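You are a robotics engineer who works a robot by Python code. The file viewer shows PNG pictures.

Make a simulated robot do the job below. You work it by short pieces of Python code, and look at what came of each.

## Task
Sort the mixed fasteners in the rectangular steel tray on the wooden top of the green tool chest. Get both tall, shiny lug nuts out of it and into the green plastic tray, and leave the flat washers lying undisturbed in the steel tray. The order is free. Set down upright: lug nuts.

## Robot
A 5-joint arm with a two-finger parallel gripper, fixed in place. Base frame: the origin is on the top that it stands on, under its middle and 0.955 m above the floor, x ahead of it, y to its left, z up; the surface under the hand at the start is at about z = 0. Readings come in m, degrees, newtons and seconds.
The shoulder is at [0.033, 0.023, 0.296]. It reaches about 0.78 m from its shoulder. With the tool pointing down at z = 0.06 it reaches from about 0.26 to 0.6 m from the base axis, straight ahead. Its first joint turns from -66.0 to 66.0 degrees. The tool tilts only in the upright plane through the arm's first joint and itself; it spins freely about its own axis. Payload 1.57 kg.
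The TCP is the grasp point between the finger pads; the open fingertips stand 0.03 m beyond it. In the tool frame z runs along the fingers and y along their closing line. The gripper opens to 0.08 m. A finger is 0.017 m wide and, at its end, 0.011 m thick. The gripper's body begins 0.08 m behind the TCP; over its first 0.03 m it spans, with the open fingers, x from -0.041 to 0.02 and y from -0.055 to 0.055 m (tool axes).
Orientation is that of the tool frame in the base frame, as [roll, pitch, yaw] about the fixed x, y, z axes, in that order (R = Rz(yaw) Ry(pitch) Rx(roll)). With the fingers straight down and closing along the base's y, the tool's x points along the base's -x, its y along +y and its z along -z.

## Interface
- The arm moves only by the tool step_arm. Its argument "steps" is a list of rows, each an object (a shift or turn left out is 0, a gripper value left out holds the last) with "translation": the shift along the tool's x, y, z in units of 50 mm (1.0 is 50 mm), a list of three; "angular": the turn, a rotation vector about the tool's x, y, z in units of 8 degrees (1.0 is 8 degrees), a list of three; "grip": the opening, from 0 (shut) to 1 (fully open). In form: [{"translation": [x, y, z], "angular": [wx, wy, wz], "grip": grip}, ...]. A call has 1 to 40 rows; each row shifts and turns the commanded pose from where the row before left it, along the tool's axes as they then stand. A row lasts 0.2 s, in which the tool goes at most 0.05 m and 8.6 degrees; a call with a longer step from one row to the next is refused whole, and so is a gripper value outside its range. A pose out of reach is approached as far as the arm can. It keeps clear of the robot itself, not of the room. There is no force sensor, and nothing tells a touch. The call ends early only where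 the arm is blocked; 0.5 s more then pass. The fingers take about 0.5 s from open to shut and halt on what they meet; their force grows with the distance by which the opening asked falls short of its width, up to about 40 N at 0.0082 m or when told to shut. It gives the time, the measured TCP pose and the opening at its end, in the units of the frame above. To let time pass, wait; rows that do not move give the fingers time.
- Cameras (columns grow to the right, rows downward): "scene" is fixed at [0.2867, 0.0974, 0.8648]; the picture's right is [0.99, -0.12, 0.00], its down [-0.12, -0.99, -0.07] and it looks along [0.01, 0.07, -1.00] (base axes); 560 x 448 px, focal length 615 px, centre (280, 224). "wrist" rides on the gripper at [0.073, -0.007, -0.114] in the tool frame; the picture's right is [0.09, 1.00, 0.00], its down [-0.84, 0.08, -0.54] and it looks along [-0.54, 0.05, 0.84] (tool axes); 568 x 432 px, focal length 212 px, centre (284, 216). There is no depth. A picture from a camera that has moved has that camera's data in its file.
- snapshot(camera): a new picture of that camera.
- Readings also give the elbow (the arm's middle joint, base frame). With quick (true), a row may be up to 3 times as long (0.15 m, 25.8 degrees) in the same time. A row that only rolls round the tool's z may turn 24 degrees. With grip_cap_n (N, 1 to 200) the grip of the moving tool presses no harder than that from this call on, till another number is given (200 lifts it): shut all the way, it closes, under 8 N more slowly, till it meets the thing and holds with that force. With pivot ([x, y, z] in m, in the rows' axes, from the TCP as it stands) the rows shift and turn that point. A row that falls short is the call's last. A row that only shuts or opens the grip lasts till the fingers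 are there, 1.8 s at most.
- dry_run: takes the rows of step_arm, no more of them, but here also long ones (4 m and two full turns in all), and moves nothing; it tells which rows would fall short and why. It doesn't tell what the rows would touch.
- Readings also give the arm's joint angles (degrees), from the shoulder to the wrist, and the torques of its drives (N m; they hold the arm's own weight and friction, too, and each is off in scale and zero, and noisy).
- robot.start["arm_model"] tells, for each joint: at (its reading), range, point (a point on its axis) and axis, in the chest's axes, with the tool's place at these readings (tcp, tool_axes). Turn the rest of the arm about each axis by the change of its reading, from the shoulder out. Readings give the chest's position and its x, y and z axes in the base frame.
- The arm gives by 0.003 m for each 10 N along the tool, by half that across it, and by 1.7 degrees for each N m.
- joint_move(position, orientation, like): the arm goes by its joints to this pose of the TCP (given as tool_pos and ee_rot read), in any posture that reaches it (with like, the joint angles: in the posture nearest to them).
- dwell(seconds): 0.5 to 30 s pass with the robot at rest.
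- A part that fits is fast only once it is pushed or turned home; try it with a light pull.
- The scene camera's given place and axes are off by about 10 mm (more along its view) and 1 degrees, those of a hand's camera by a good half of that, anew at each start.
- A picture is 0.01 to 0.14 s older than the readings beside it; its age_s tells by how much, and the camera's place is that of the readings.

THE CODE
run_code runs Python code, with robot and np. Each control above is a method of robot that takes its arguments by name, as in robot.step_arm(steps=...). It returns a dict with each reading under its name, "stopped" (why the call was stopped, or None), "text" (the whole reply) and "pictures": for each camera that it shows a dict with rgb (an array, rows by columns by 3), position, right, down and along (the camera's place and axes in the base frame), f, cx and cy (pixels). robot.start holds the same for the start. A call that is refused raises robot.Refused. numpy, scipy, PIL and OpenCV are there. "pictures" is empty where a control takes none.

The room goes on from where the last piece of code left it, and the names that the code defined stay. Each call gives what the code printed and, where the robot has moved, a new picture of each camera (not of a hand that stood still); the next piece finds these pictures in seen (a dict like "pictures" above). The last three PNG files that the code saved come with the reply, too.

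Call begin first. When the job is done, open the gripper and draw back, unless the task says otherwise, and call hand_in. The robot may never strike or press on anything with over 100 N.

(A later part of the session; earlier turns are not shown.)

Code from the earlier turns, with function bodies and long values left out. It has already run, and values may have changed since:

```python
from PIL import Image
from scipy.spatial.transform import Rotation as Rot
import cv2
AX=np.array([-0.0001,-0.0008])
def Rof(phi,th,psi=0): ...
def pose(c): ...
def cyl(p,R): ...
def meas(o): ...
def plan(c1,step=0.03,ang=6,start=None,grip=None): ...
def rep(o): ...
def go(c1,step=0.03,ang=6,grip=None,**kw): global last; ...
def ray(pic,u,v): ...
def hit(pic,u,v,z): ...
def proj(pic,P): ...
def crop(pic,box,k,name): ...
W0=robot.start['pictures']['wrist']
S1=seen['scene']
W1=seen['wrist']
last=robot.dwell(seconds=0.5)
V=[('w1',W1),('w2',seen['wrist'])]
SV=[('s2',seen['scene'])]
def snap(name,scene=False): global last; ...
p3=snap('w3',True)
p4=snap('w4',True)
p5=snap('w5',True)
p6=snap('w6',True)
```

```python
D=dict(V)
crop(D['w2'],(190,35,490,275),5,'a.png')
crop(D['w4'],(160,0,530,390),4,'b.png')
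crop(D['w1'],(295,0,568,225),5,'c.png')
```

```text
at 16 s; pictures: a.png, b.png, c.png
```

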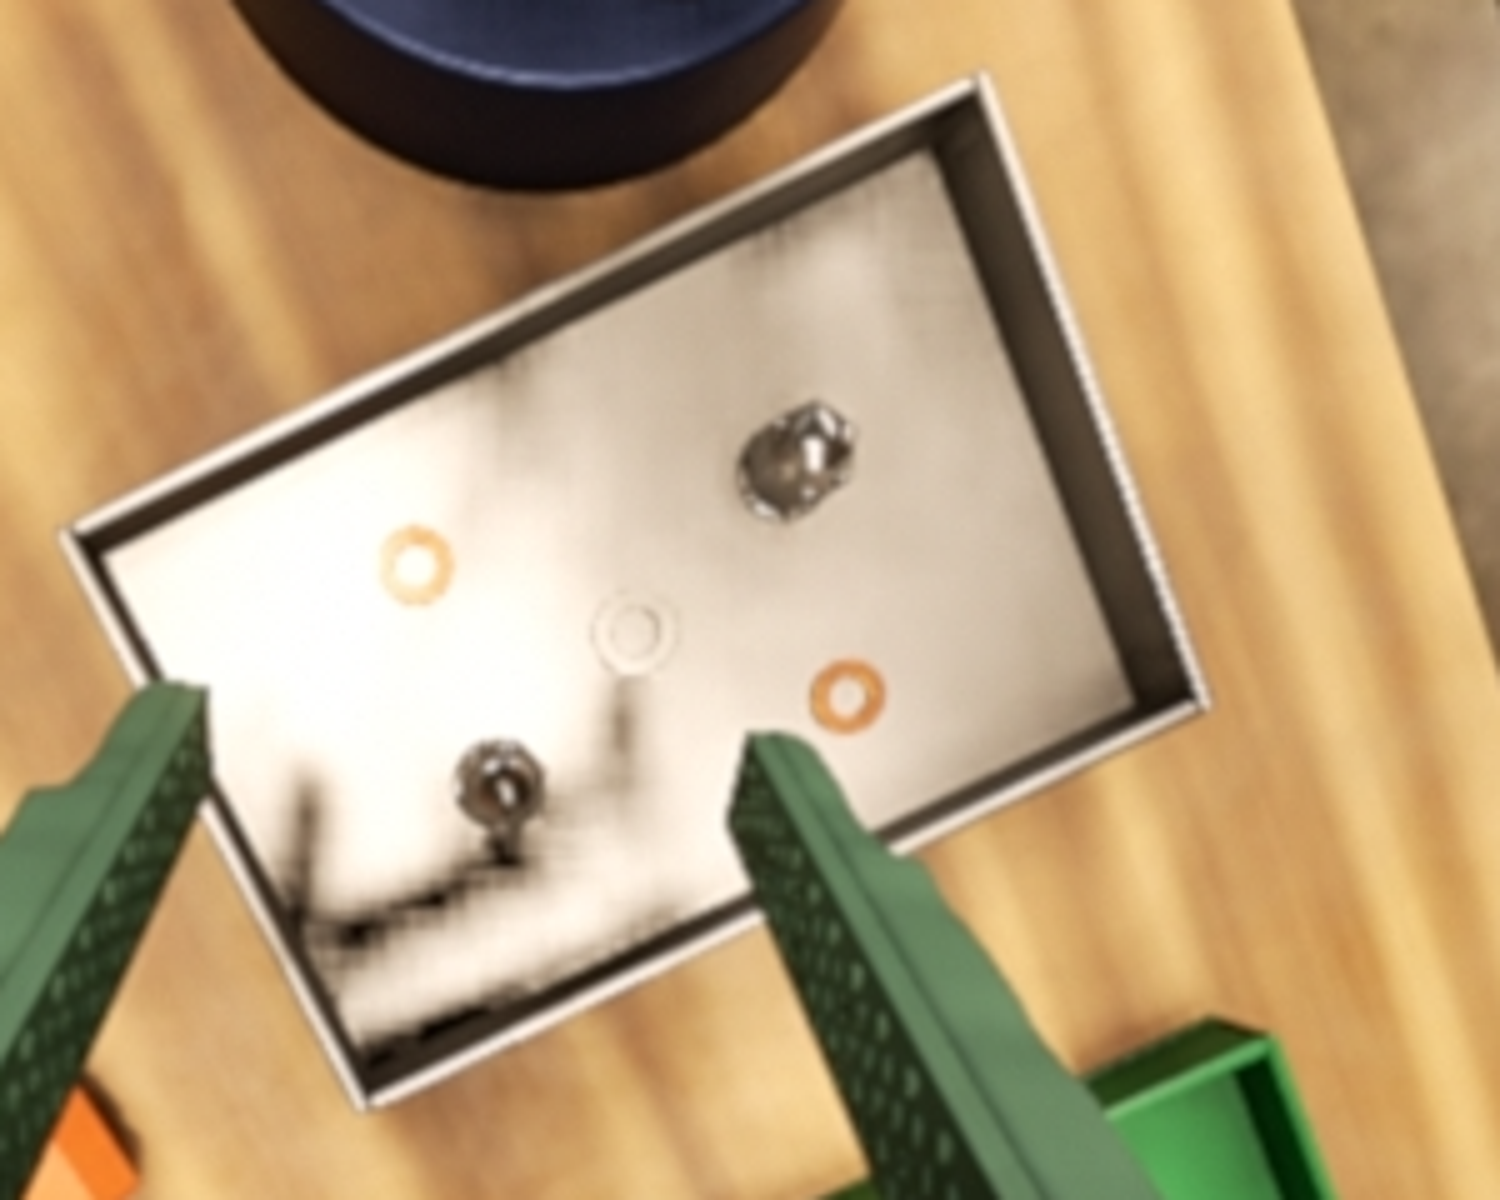

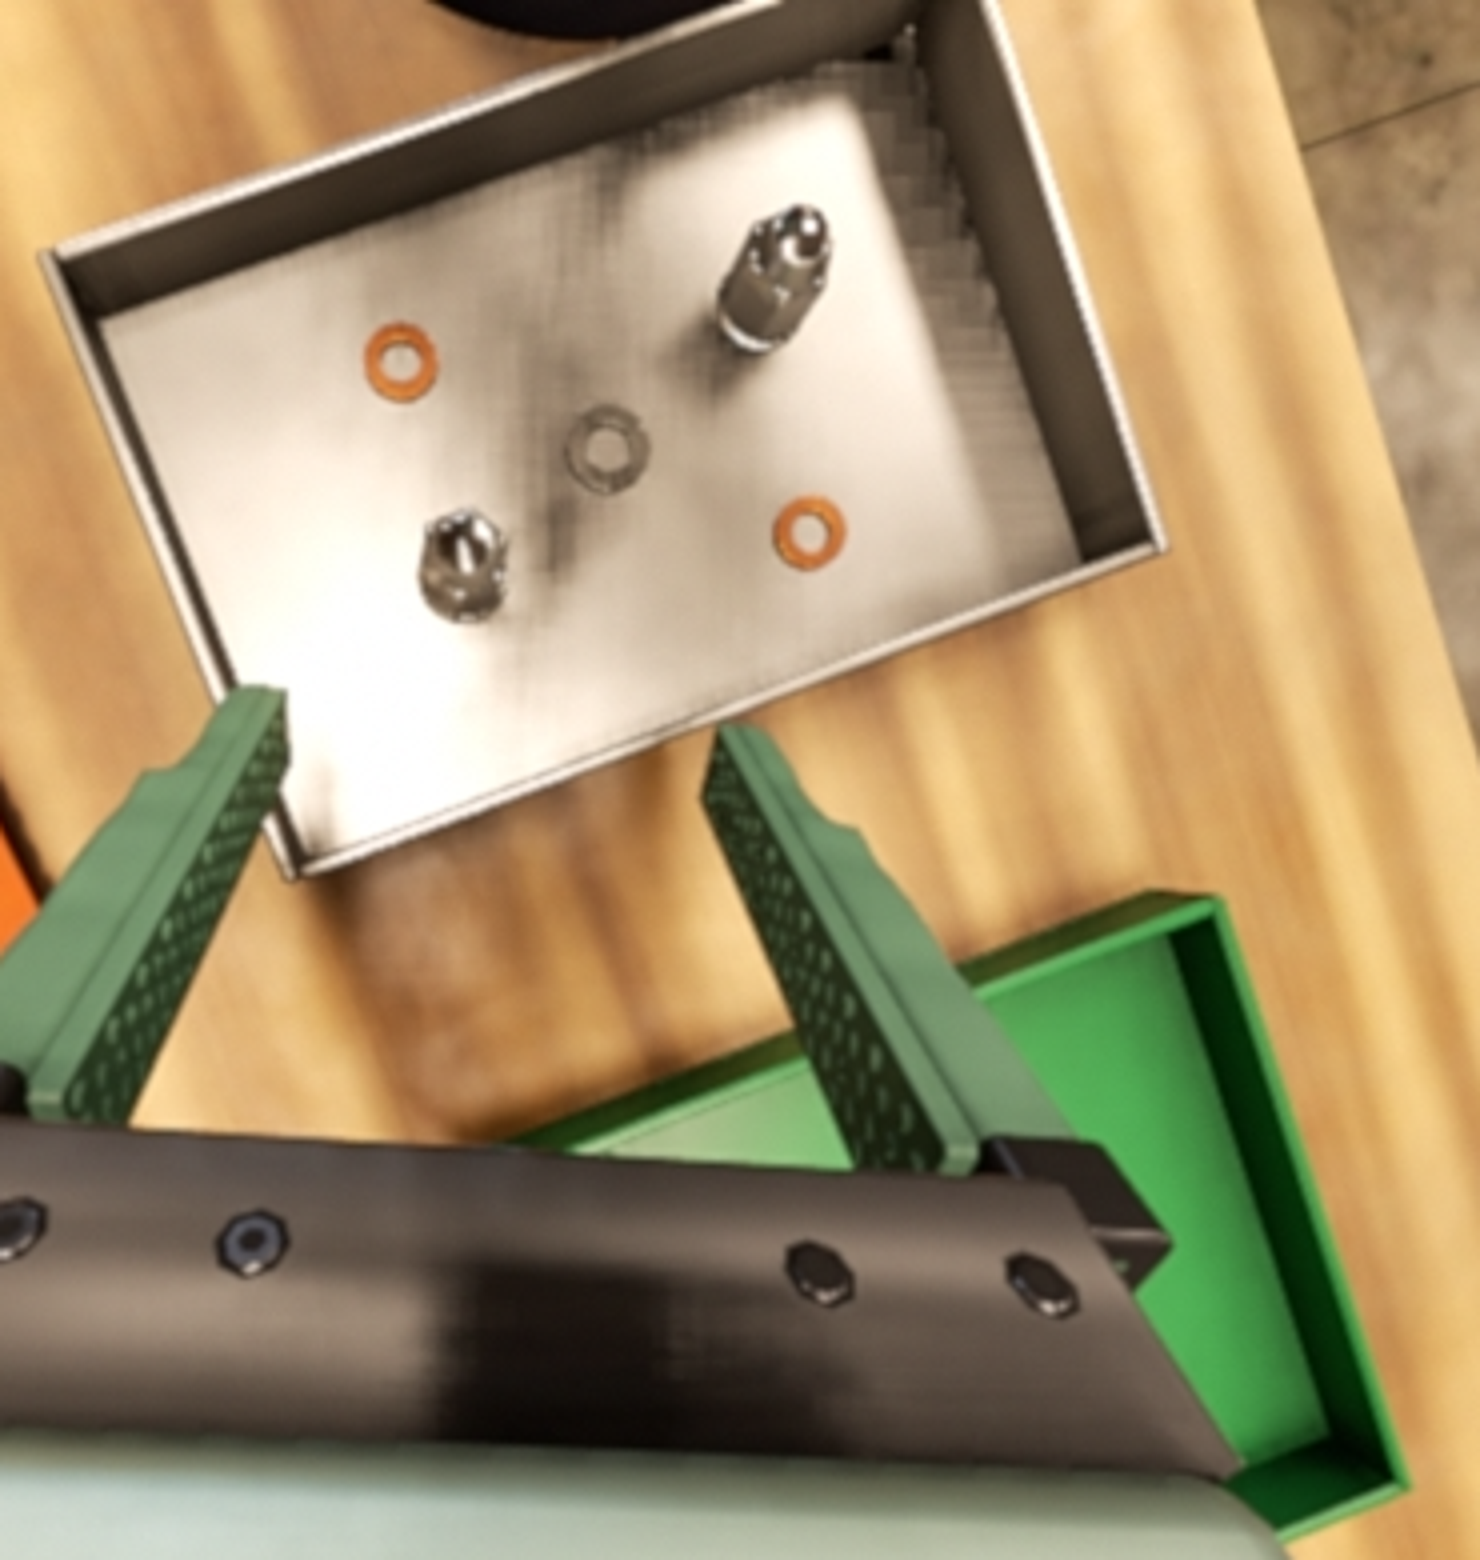

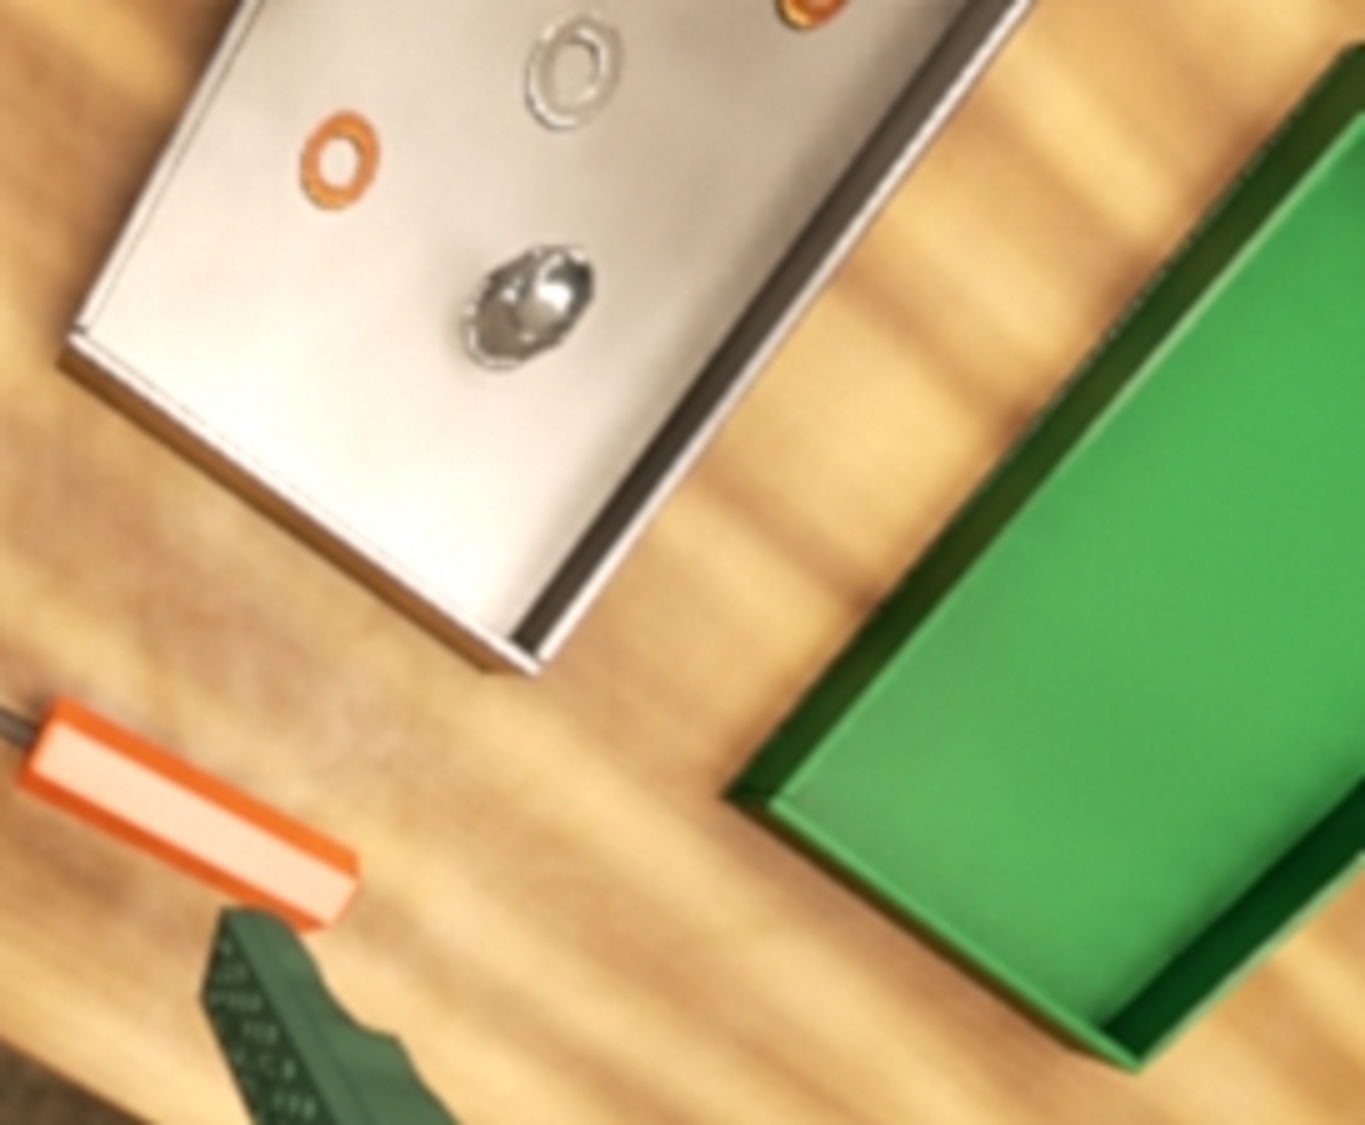

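```python
crop(W0,(100,0,410,225),5,'a.png')
crop(S1,(205,40,430,255),5,'b.png')
crop(p6,(95,70,405,230),5,'c.png')
```

```text
at 16 s; pictures: a.png, b.png, c.png
```

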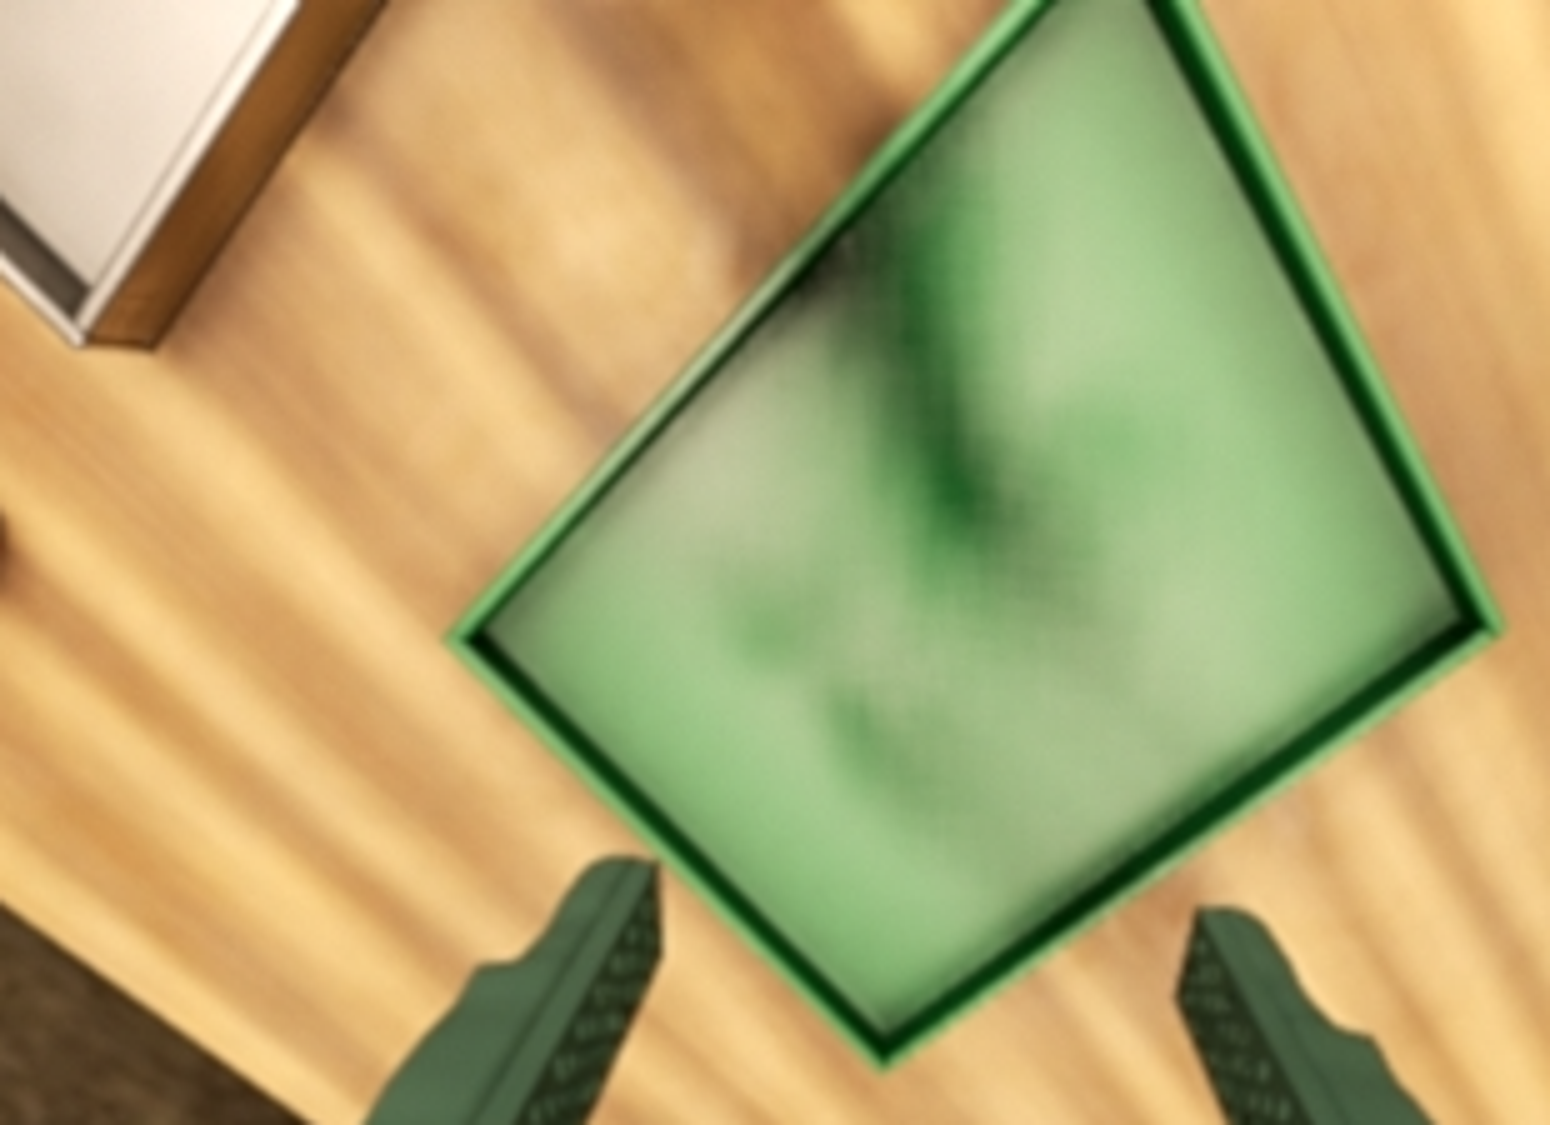

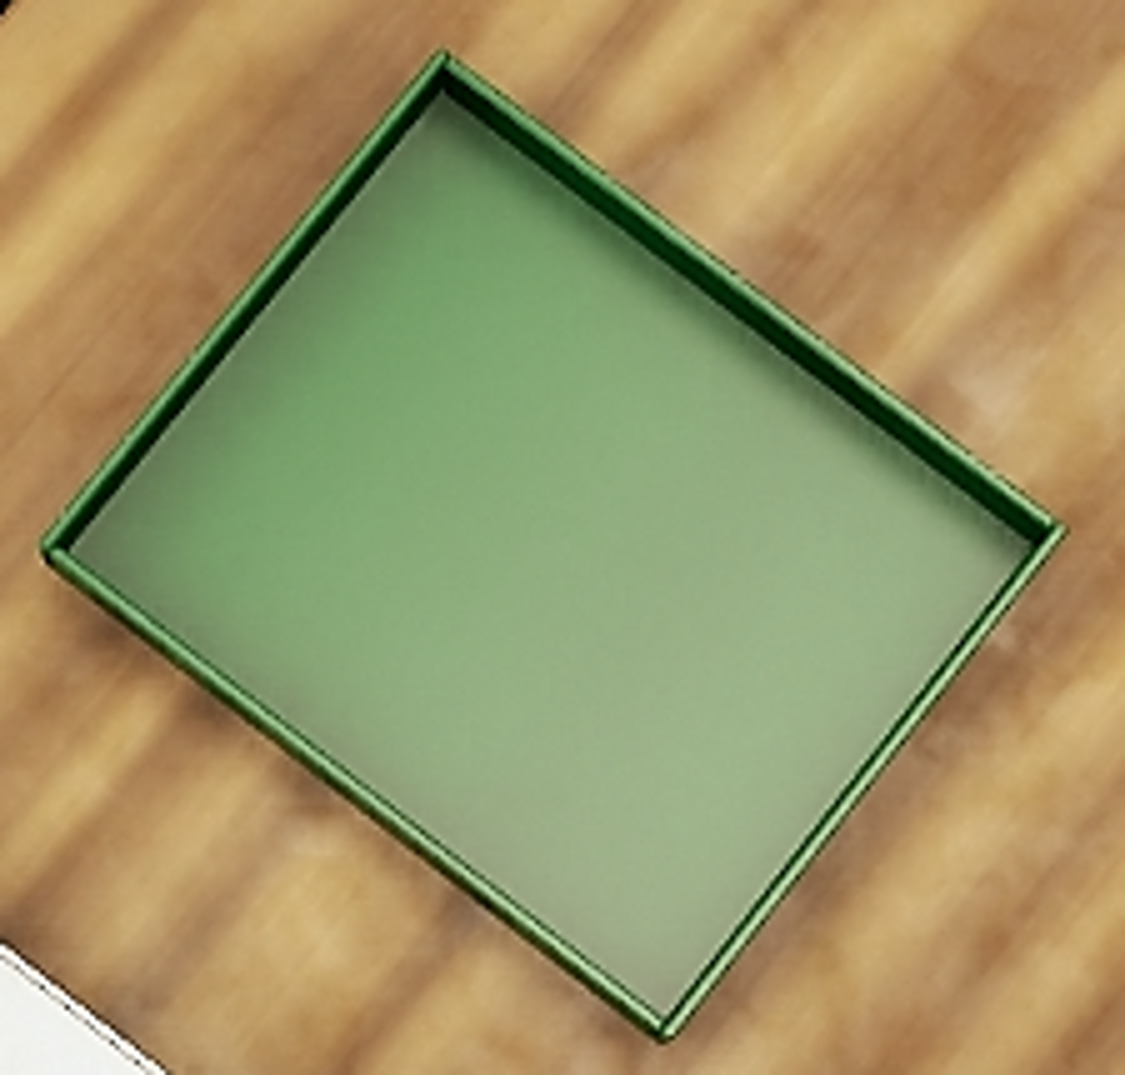

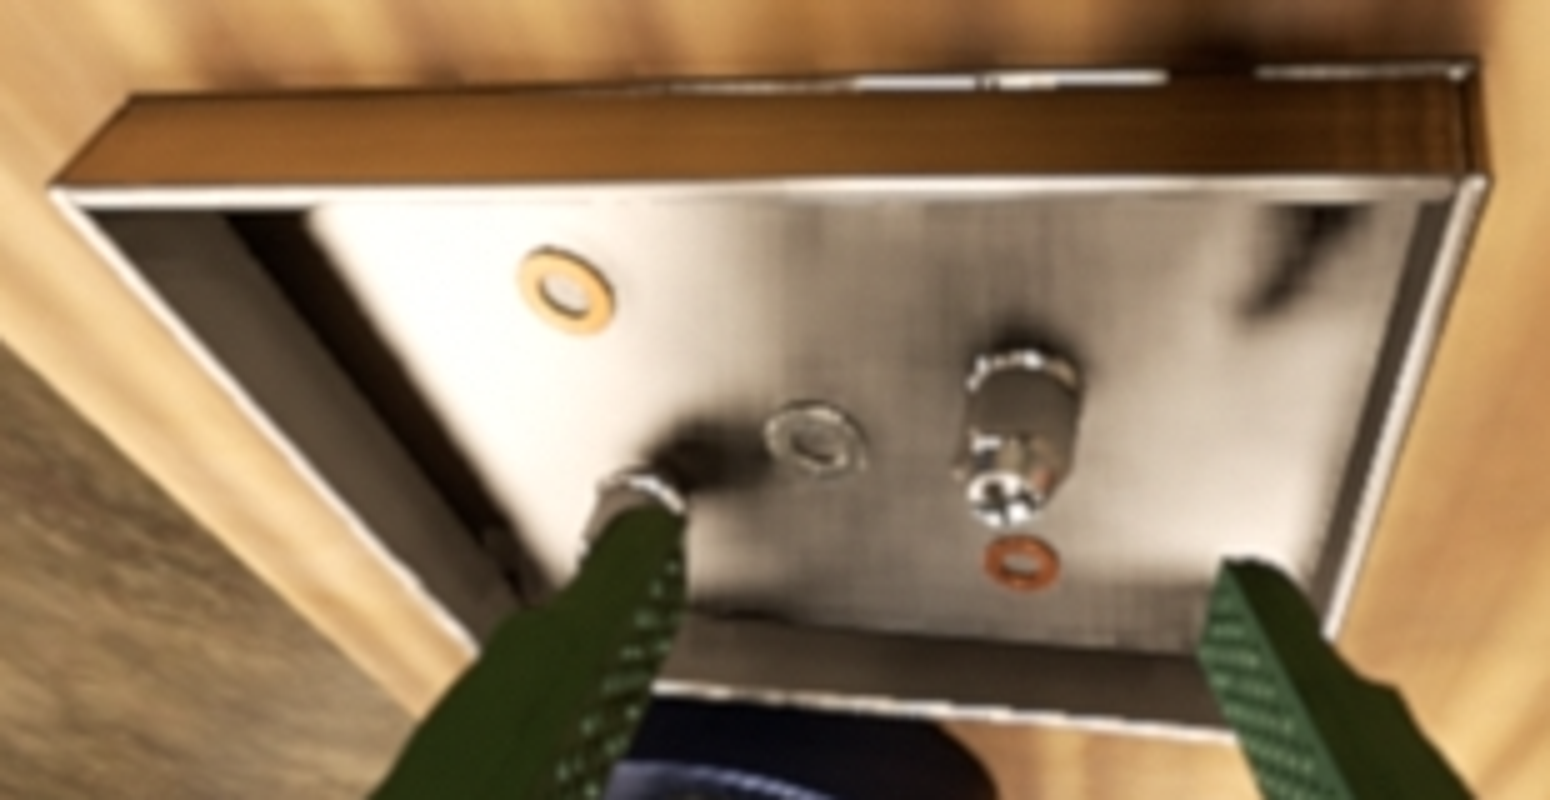

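```python
from scipy.optimize import least_squares
D=dict(V);D['w0']=W0;D['S']=S1
obs=[]
def add(view,x0,y0,k,**pts):
    for n,(u,v) in pts.items(): obs.append((view,n,np.array([x0+u/k,y0+v/k])))
add('w5',200,30,6,C=(647,213),B=(456,574),A=(316,836),P3=(886,1289),P4=(170,1190),P4f=(243,1140))
add('w6',180,100,8,C=(226,226),B=(625,466),A=(954,661))
add('w6',95,70,5,P2=(48,186),P3=(1492,176),P3b=(1480,57))
add('w4',230,30,8,A=(242,484),B=(654,659),C=(1059,826))
add('w4',160,0,4,P4=(38,253),P2=(1168,549),P3=(290,883),G1=(1222,897),G1b=(1152,888),G1f=(1168,935),G2=(1413,1490),G2f=(1328,1432),P4f=(102,322))
add('w3',190,60,5,A=(318,578),B=(573,680),P1=(1014,86),P2=(1256,831),P1f=(945,167),P2f=(1160,815))
add('S',80,185,5,A=(628,779),B=(592,560),C=(555,343),P1=(45,518),P2=(422,57),P3=(1118,602),P4=(743,1085),P1f=(90,516),P2f=(438,90),P4f=(747,1047))
add('S',205,40,5,G1=(38,550),G2=(443,47),G3=(1069,527),G4=(666,1045),G1f=(70,550),G2f=(443,97),G3f=(1033,544))
add('w0',100,0,5,P3=(80,348),P3b=(155,350),G4=(443,637),G3=(884,1075),G2=(1506,630),G3f=(884,1028),G2f=(1457,613))
add('w1',295,0,5,A=(340,160),B=(573,72),P4=(68,340),P3=(538,675),G4=(765,802),G3=(1136,1076))
add('w2',190,35,5,A=(416,565),B=(634,632),C=(847,696),P1=(985,70),P2=(1212,708),P3=(362,1112),P4=(58,532),G1=(1277,1034),G1b=(1213,1018),G1f=(1236,1072),P1f=(932,150),P2f=(1135,703),P4f=(103,555))
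names=sorted({o[1] for o in obs});views=sorted({o[0] for o in obs})
def corr(pic,x):
    M=np.array([pic['right'],pic['down'],pic['along']]).T
    U,_,Vt=np.linalg.svd(M);M=U@Vt
    M2=M@Rot.from_rotvec(x[3:6]).as_matrix()
    q=dict(pic);q['position']=np.array(pic['position'])+M@x[:3];q['right'],q['down'],q['along']=M2.T
    return q
wv=[v for v in views if v!='S']
def unpack(x):
    cams={'S':corr(D['S'],x[6:12])}
    for i,v in enumerate(wv): cams[v]=corr(D[v],x[:6]+x[12+6*i:18+6*i])
    P=dict(zip(names,x[12+6*len(wv):].reshape(-1,3)))
    return cams,P
def res(x):
    cams,P=unpack(x)
    r=[(proj(cams[v],P[n])-uv)/(0.3 if n in'ABC' else 0.6) for v,n,uv in obs]
    r.append(x[:3]/0.006);r.append(x[3:6]/0.01);r.append(x[6:9]/0.012);r.append(x[9:12]/0.018)
    for i in range(len(wv)): r.append(x[12+6*i:15+6*i]/0.0007);r.append(x[15+6*i:18+6*i]/0.003)
    for grp in(['P1','P2','P3','P4'],['G1','G2','G3','G4'],['A','B','C'],['P1f','P2f','P4f'],['G1f','G2f','G3f'],['G1b','P3b']):
        z=np.array([P[g][2] for g in grp]);r.append((z-z.mean())/0.0005)
    return np.concatenate(r)
P0=[]
for n in names:
    v,_,uv=[o for o in obs if o[1]==n][0];P0.append(hit(D[v],*uv,0.01))
x0=np.concatenate([np.zeros(12+6*len(wv)),np.ravel(P0)])
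sol=least_squares(res,x0,x_scale=0.01,loss='soft_l1');X=sol.x
cams,P=unpack(X)
cov=np.linalg.inv(sol.jac.T@sol.jac);sd=np.sqrt(np.diag(cov))
print('wrist',X[:3],np.degrees(X[3:6]),sd[:3]);print('scene',X[6:9],np.degrees(X[9:12]))
for i,n in enumerate(names): print(n,P[n],sd[12+6*len(wv)+3*i:][:3])
e=[np.linalg.norm(proj(cams[v],P[n])-uv) for v,n,uv in obs];print(np.mean(e),[(obs[i][:2],round(e[i],2)) for i in np.argsort(e)[-6:]])
for i,v in enumerate(wv): print(v,X[12+6*i:15+6*i],np.degrees(X[15+6*i:18+6*i]))
p,R=p4['tool'];c=corr(p4,X[:6])
for t in[(0.0085,-0.04,0.03),(-0.0085,-0.04,0.03),(0.0085,0.04,0.03),(-0.0085,0.04,0.03)]: print(proj(c,p+R@t),proj(p4,p+R@t))
```

```text
wrist [-0.0009  0.0054 -0.0037] [-0.1317 -0.0681  0.2018] [0.0009 0.0014 0.002 ]
scene [ 0.0026 -0.0057  0.0127] [ 1.1396 -0.098  -0.1581]
A [0.1777 0.0307 0.0037] [0.0012 0.0007 0.0022]
B [0.1746 0.0908 0.0035] [0.0012 0.0007 0.0022]
C [0.171  0.151  0.0035] [0.0013 0.0007 0.0022]
G1 [0.2184 0.2886 0.0219] [0.0014 0.0014 0.0027]
G1b [ 0.2189  0.2883 -0.0004] [0.0016 0.003  0.004 ]
G1f [0.2299 0.2942 0.0052] [0.0016 0.0018 0.003 ]
G2 [0.3455 0.4147 0.0218] [0.0016 0.0018 0.0026]
G2f [0.3445 0.407  0.0049] [0.0017 0.002  0.0029]
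G3 [0.4995 0.2597 0.0217] [0.0019 0.0014 0.0027]
G3f [0.4925 0.2591 0.005 ] [0.0021 0.0015 0.003 ]
G4 [0.3716 0.1327 0.0216] [0.0013 0.001  0.0026]
P1 [0.0343 0.1197 0.0272] [0.0017 0.001  0.0022]
P1f [0.0395 0.1194 0.0049] [0.0019 0.001  0.0025]
P2 [0.147  0.2309 0.0272] [0.0014 0.001  0.0021]
P2f [0.1469 0.2256 0.005 ] [0.0015 0.0013 0.0025]
P3 [0.3147 0.0629 0.0274] [0.0011 0.0008 0.0021]
P3b [ 0.3149  0.0627 -0.0005] [0.0013 0.002  0.004 ]
P4 [ 0.2023 -0.0496  0.0272] [0.0013 0.0009 0.0021]
P4f [ 0.2023 -0.0442  0.0048] [0.0013 0.0012 0.0025]
0.36404480529258365 [(('w0', 'G3f'), np.float64(0.66)), (('S', 'P3'), np.float64(0.7)), (('S', 'G1'), np.float64(0.7)), (('w2', 'P4f'), np.float64(1.04)), (('w2', 'G1f'), np.float64(2.23)), (('S', 'G1f'), np.float64(4.1))]
w0 [-0.0001  0.0001 -0.0001] [-0.0506 -0.0364  0.0203]
w1 [-0.0001  0.0001 -0.0004] [0.0357 0.072  0.0029]
w2 [0.0002 0.0004 0.0009] [-0.0396 -0.073  -0.0457]
w3 [-0.0002 -0.0001  0.0001] [ 0.0133 -0.0328 -0.0216]
w4 [-0.     -0.0002 -0.0001] [ 0.043  -0.0225  0.0536]
w5 [ 0.0001 -0.     -0.0004] [0.0399 0.0147 0.0407]
w6 [ 0.0001 -0.      0.0002] [-0.0559  0.077  -0.0316]
[231.3419 171.3112] [228.8259 177.9175]
[232.3274 191.7952] [229.8856 198.501 ]
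[337.0603 180.3398] [336.9748 187.4045]
[332.3077 199.8874] [332.0593 206.996 ]
at 16 s; pictures: none, as the robot has not moved
```

```python
obs=[o for o in obs if o[:2] not in[('S','G1f'),('w2','G1f')]]+[o for o in obs if o[:2]==('w2','G1f')]
FT=[(231.4,172.4),(232.4,191),(339.6,181.8),(335.2,199.4)]
def res2(x):
    p,R=p4['tool'];c=corr(p4,x[:6]);w,h,l=x[-3:]
    r=[(proj(c,p+R@np.array(t))-uv)/0.5 for t,uv in zip([(w,-h,l),(-w,-h,l),(w,h,l),(-w,h,l)],FT)]
    return np.concatenate([res(x[:-3])]+r+[[(w-0.0085)/0.001,(h-0.04)/0.001,(l-0.03)/0.001]])
sol=least_squares(res2,np.r_[X,0.0085,0.04,0.03],x_scale=0.01,loss='soft_l1');X=sol.x[:-3];print(sol.x[-3:])
cams,P=unpack(X);print(X[:3],np.degrees(X[3:6]))
for n in names: print(n,P[n])
def tri(L):
    A=np.zeros((3,3));b=np.zeros(3)
    for c,uv in L:
        o,d=ray(c,*uv);d=d/np.linalg.norm(d);M=(np.eye(3)-np.outer(d,d))/np.linalg.norm(o-[0.17,0.07,0])**2*c['f']**2;A+=M;b+=M@o
    p=np.linalg.solve(A,b);return p,[np.round(np.linalg.norm(proj(c,p)-uv),2) for c,uv in L]
f=lambda x0,y0,k,u,v:np.array([x0+u/k,y0+v/k])
print('N1 dome',tri([(cams['w4'],f(230,30,8,1045,225)),(cams['w5'],f(200,30,6,205,238)),(cams['w3'],f(190,60,5,797,487)),(cams['S'],f(80,185,5,385,507))]))
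print('N2 dome',tri([(cams['w4'],f(230,30,8,365,850)),(cams['w5'],f(200,30,6,502,888)),(cams['w6'],f(180,100,8,925,550)),(cams['w3'],f(190,60,5,388,865)),(cams['S'],f(80,185,5,777,619))]))
def drawnut(c,n,k=12,half=24,yaw=0,z0=0.003,prof=dict(rf=0.0122,h1=0.006,h2=0.026,rh=0.0121,rd=0.008,hd=0.031)):
    ctr=proj(c,[n[0],n[1],z0+0.018]);x0,y0=int(ctr[0]-half),int(ctr[1]-half)
    im=np.array(Image.fromarray(c['rgb']).crop((x0,y0,x0+2*half,y0+2*half)).resize((2*half*k,)*2,Image.BICUBIC))
    def ring(r,z,N,col,a0=0):
        pts=[(proj(c,[n[0]+r*np.cos(a),n[1]+r*np.sin(a),z0+z])-[x0,y0])*k for a in np.radians(a0)+np.arange(N)*2*np.pi/N]
        cv2.polylines(im,[np.int32(pts)],True,col,1,cv2.LINE_AA)
    ring(prof['rf'],0,24,(0,255,0));ring(prof['rh'],prof['h1'],6,(255,0,0),yaw);ring(prof['rh'],prof['h2'],6,(0,128,255),yaw);ring(prof['rd'],prof['hd'],24,(255,0,255))
    return im
```

```text
[0.0077 0.0408 0.0299]
[-0.002   0.0054 -0.0028] [-0.0289 -0.0265  0.2398]
A [0.1773 0.03   0.003 ]
B [0.1742 0.09   0.0028]
C [0.1706 0.1504 0.0027]
G1 [0.2181 0.2881 0.0209]
G1b [ 0.2185  0.2878 -0.0014]
G1f [0.2302 0.2952 0.0033]
G2 [0.3454 0.4139 0.0209]
G2f [0.3444 0.4069 0.0033]
G3 [0.4991 0.2588 0.0208]
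G3f [0.4923 0.2583 0.0033]
G4 [0.3712 0.1319 0.0207]
P1 [0.0337 0.119  0.0265]
P1f [0.0389 0.1187 0.0043]
P2 [0.1466 0.2302 0.0265]
P2f [0.1465 0.2248 0.0044]
P3 [0.3143 0.0621 0.0267]
P3b [ 0.3145  0.0618 -0.0015]
P4 [ 0.2019 -0.0504  0.0265]
P4f [ 0.2019 -0.0449  0.0042]
N1 dome (array([0.1254, 0.1114, 0.0342]), [np.float64(1.98), np.float64(1.0), np.float64(0.87), np.float64(0.35)])
N2 dome (array([0.2241, 0.0692, 0.0347]), [np.float64(0.73), np.float64(0.87), np.float64(0.93), np.float64(0.61), np.float64(0.87)])
at 16 s; pictures: none, as the robot has not moved
```

```python
N1=np.array([0.1254,0.1112]);N2=np.array([0.2241,0.0690])
def sheet(n,yaw,vs,name,**kw):
    ims=[drawnut(cams[v],n,yaw=yaw,**kw) for v in vs]
    Image.fromarray(np.vstack([np.hstack(ims[:3]),np.hstack(ims[3:])])).save(name)
sheet(N1,40,['w2','w3','w4','w5','w6','S'],'a.png',k=10)
sheet(N2,15,['w1','w3','w4','w5','w6','S'],'b.png',k=10)
```

```text
at 16 s; pictures: a.png, b.png
```

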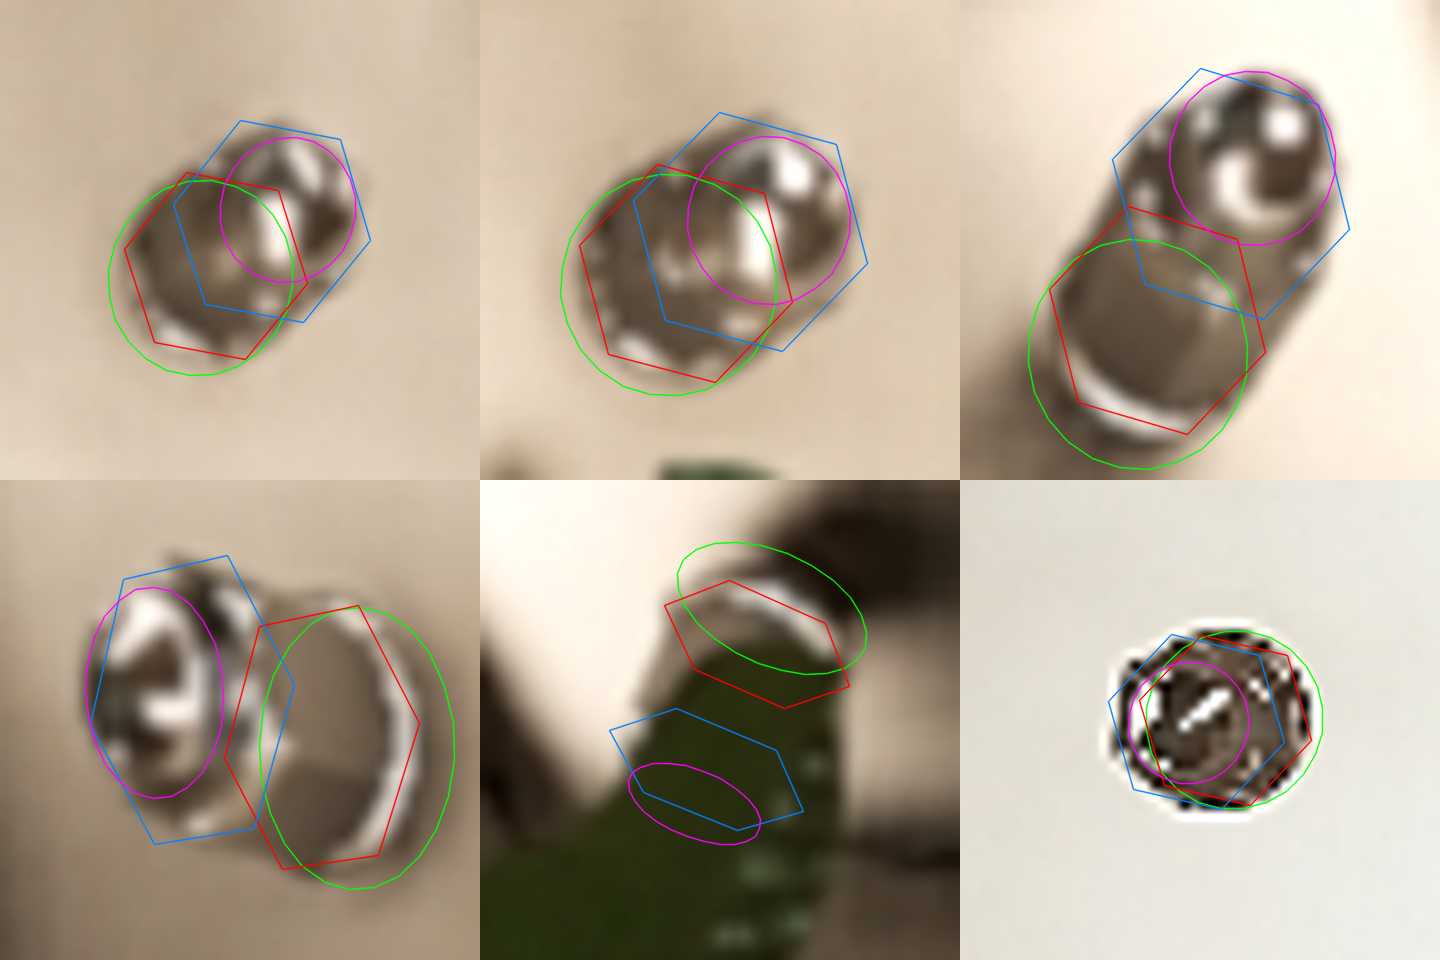

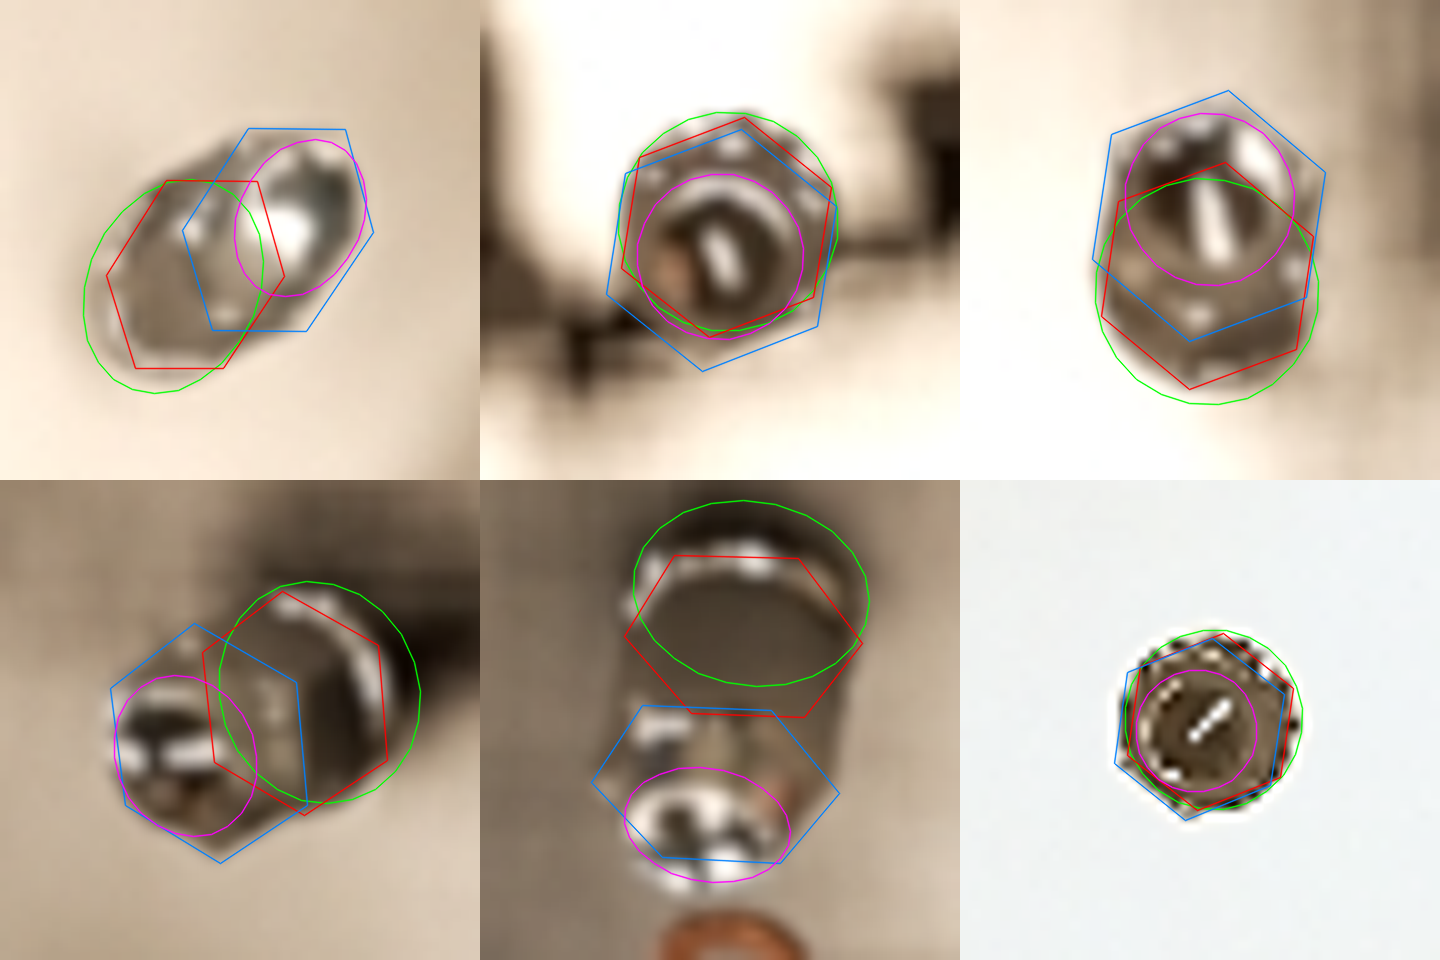

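```python
def grasp_c(n,th,back=0.0,ztip=0.0140,zg=0.021):
    d=np.array(n)-AX;r=np.hypot(*d);phi=np.degrees(np.arctan2(d[1],d[0]));t=np.radians(th)
    z=ztip+0.03*np.cos(t)+back*np.cos(t)
    return np.array([r+(z-zg)*np.tan(t),phi,z,th,0])
for n,ths in((N2,(6,9,12)),(N1,(20,23,26))):
    for th in ths:
        c=grasp_c(n,th,0.04);c2=grasp_c(n,th)
        print(th,c2,robot.dry_run(steps=plan(c)+plan(c2,start=pose(c)))['text'][:200])
go([0.27,19,0.11,20,0],ang=7.5,grip=0.65)
```

```text
6 [ 0.2372 17.2929  0.0438  6.      0.    ] every row is in reach
9 [ 0.2384 17.2929  0.0436  9.      0.    ] every row is in reach
12 [ 0.2396 17.2929  0.0433 12.      0.    ] every row is in reach
20 [ 0.1759 41.7467  0.0422 20.      0.    ] every row is in reach
23 [ 0.177  41.7467  0.0416 23.      0.    ] every row is in reach
26 [ 0.1779 41.7467  0.041  26.      0.    ] every row is in reach
t 20.8 stopped None pos [0.2563, 0.0863, 0.1095] cyl [ 0.2708 18.7628  0.1095 20.3009 -0.41  ] open 0.052 q [-18.7, 17.3, 0.0, 124.5, 0.0, 58.5, -0.5] tq [-0.58, -5.27, 0.39, -2.24, 0.06, 0.44, 0.02]
at 21 s; pictures: scene, wrist
```

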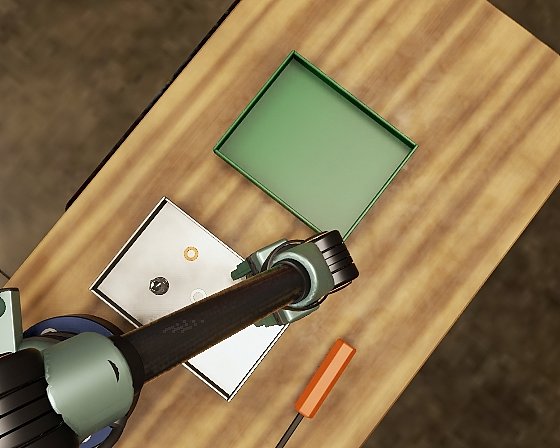

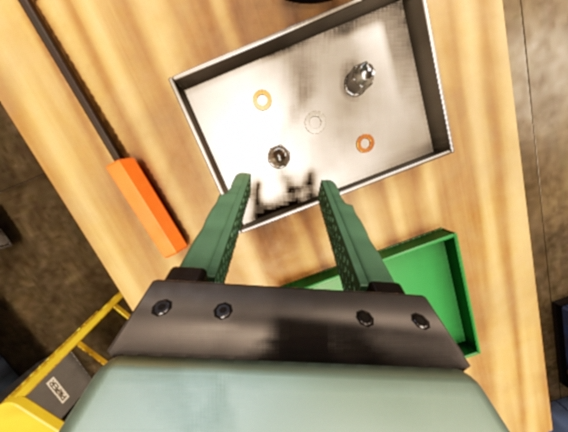

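```python
TH2=10
go(grasp_c(N2,TH2,0.035),step=0.015,ang=4)
p7=snap('w7',True);rep(last);print('target',grasp_c(N2,TH2,0.035))
PR=dict(rf=0.0115,h1=0.007,h2=0.024,rh=0.0113,rd=0.0075,hd=0.031)
c=corr(p7,X[:6])
Image.fromarray(np.hstack([drawnut(c,N2,k=9,half=45,yaw=15,prof=PR),drawnut(c,N1,k=9,half=45,yaw=22,prof=PR)])).save('a.png')
```

```text
t 21.7 stopped None pos [0.2342, 0.072, 0.0783] cyl [ 0.2453 17.2607  0.0783 10.2     0.0597] open 0.052 q [-17.1, 11.6, 0.0, 139.6, 0.0, 38.9, -0.1] tq [-0.57, -4.1, 0.12, -2.03, 0.07, 0.31, -0.07]
t 22.2 stopped None pos [0.2343, 0.0723, 0.0786] cyl [ 0.2455 17.3206  0.0786 10.3     0.1187] open 0.052 q [-17.2, 11.7, 0.0, 139.4, 0.0, 39.1, 0.0] tq [-0.64, -3.61, 0.2, -1.99, 0.02, 0.27, -0.06]
target [ 0.2449 17.2929  0.078  10.      0.    ]
at 22 s; pictures: scene, wrist, a.png
```

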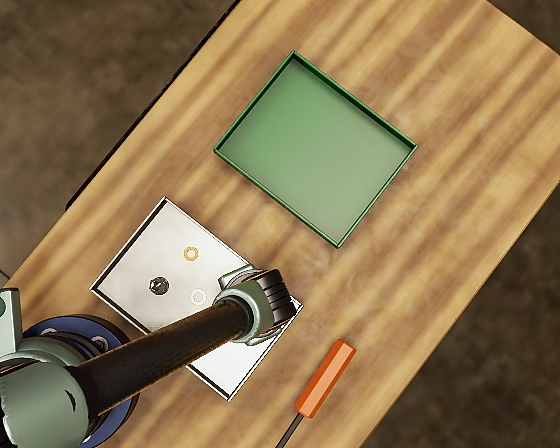

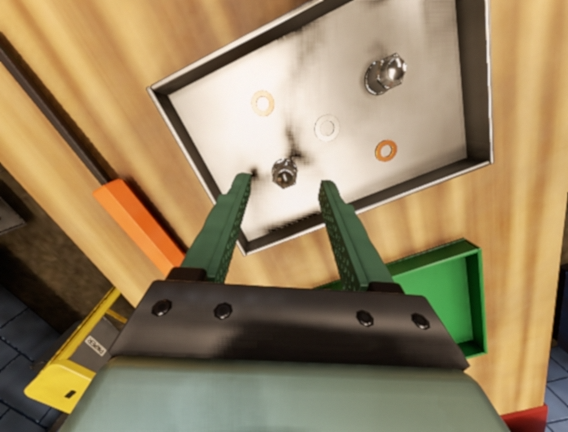

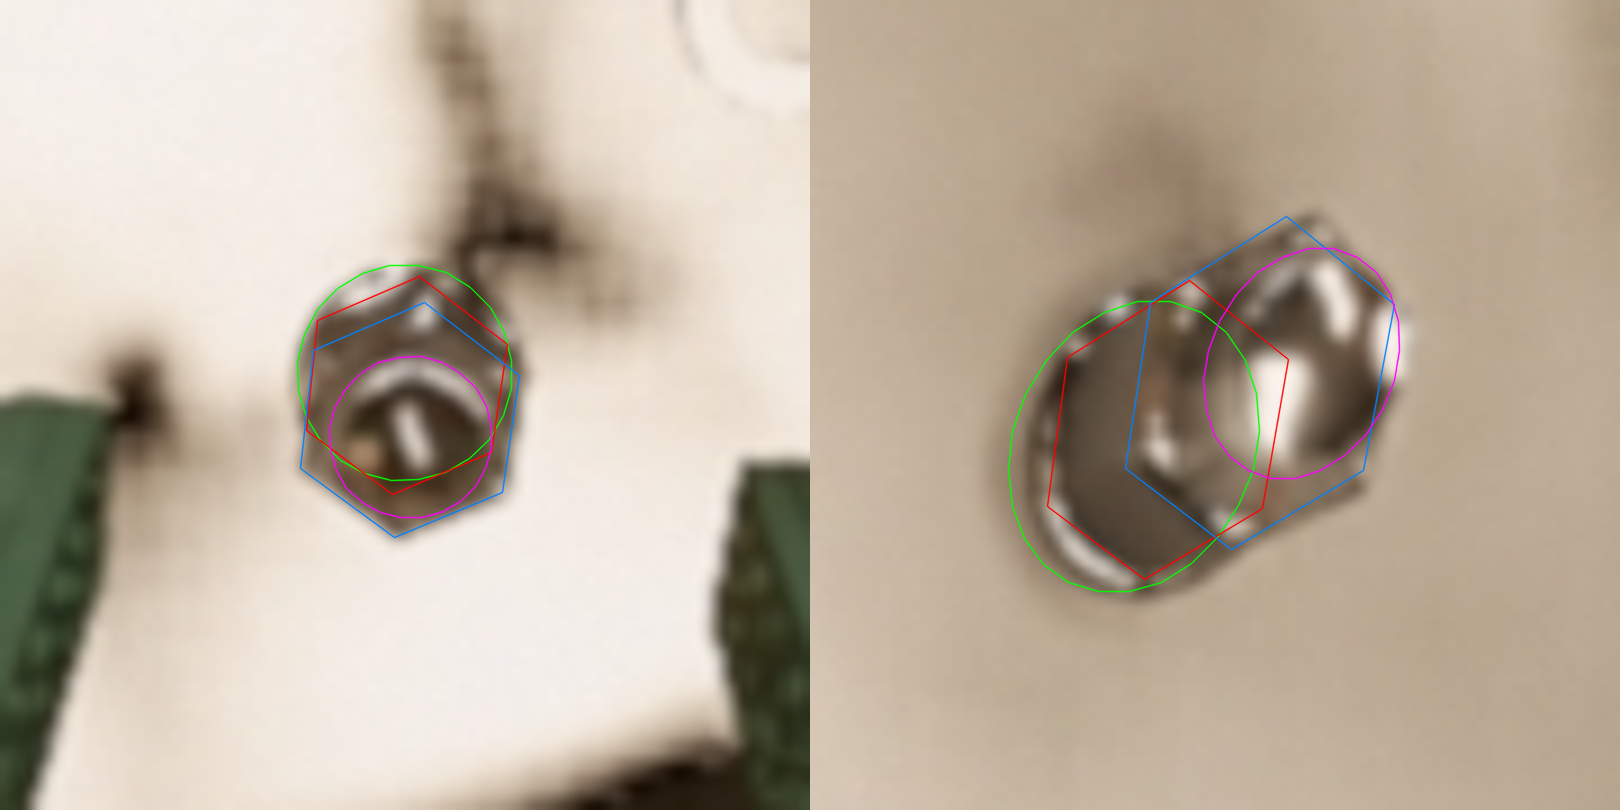

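```python
go(grasp_c(N2,TH2,0.0),step=0.008,ang=4)
p8=snap('w8');rep(last);print('target',grasp_c(N2,TH2))
c=corr(p8,X[:6])
Image.fromarray(drawnut(c,N2,k=9,half=60,yaw=15,prof=PR)).save('a.png')
p,R=meas(last);print('nut in tool',R.T@(np.r_[N2,0.021]-p))
```

```text
t 23.6 stopped None pos [0.2287, 0.0684, 0.0452] cyl [ 0.239  16.8278  0.0452  9.7019 -0.8597] open 0.052 q [-16.9, 19.0, 0.0, 140.6, 0.0, 30.2, -0.8] tq [0.04, -3.63, 0.36, -1.78, 0.05, 0.22, -0.07]
t 24.1 stopped None pos [0.229, 0.068, 0.0451] cyl [ 0.2392 16.7153  0.0451  9.702  -0.9706] open 0.052 q [-16.8, 19.1, 0.0, 140.5, 0.0, 30.2, -0.9] tq [-0.4, -3.92, 0.19, -1.41, 0.03, 0.24, -0.03]
target [ 0.2388 17.2929  0.0435 10.      0.    ]
nut in tool [0.0002 0.0024 0.0245]
at 24 s; pictures: scene, wrist, a.png
```

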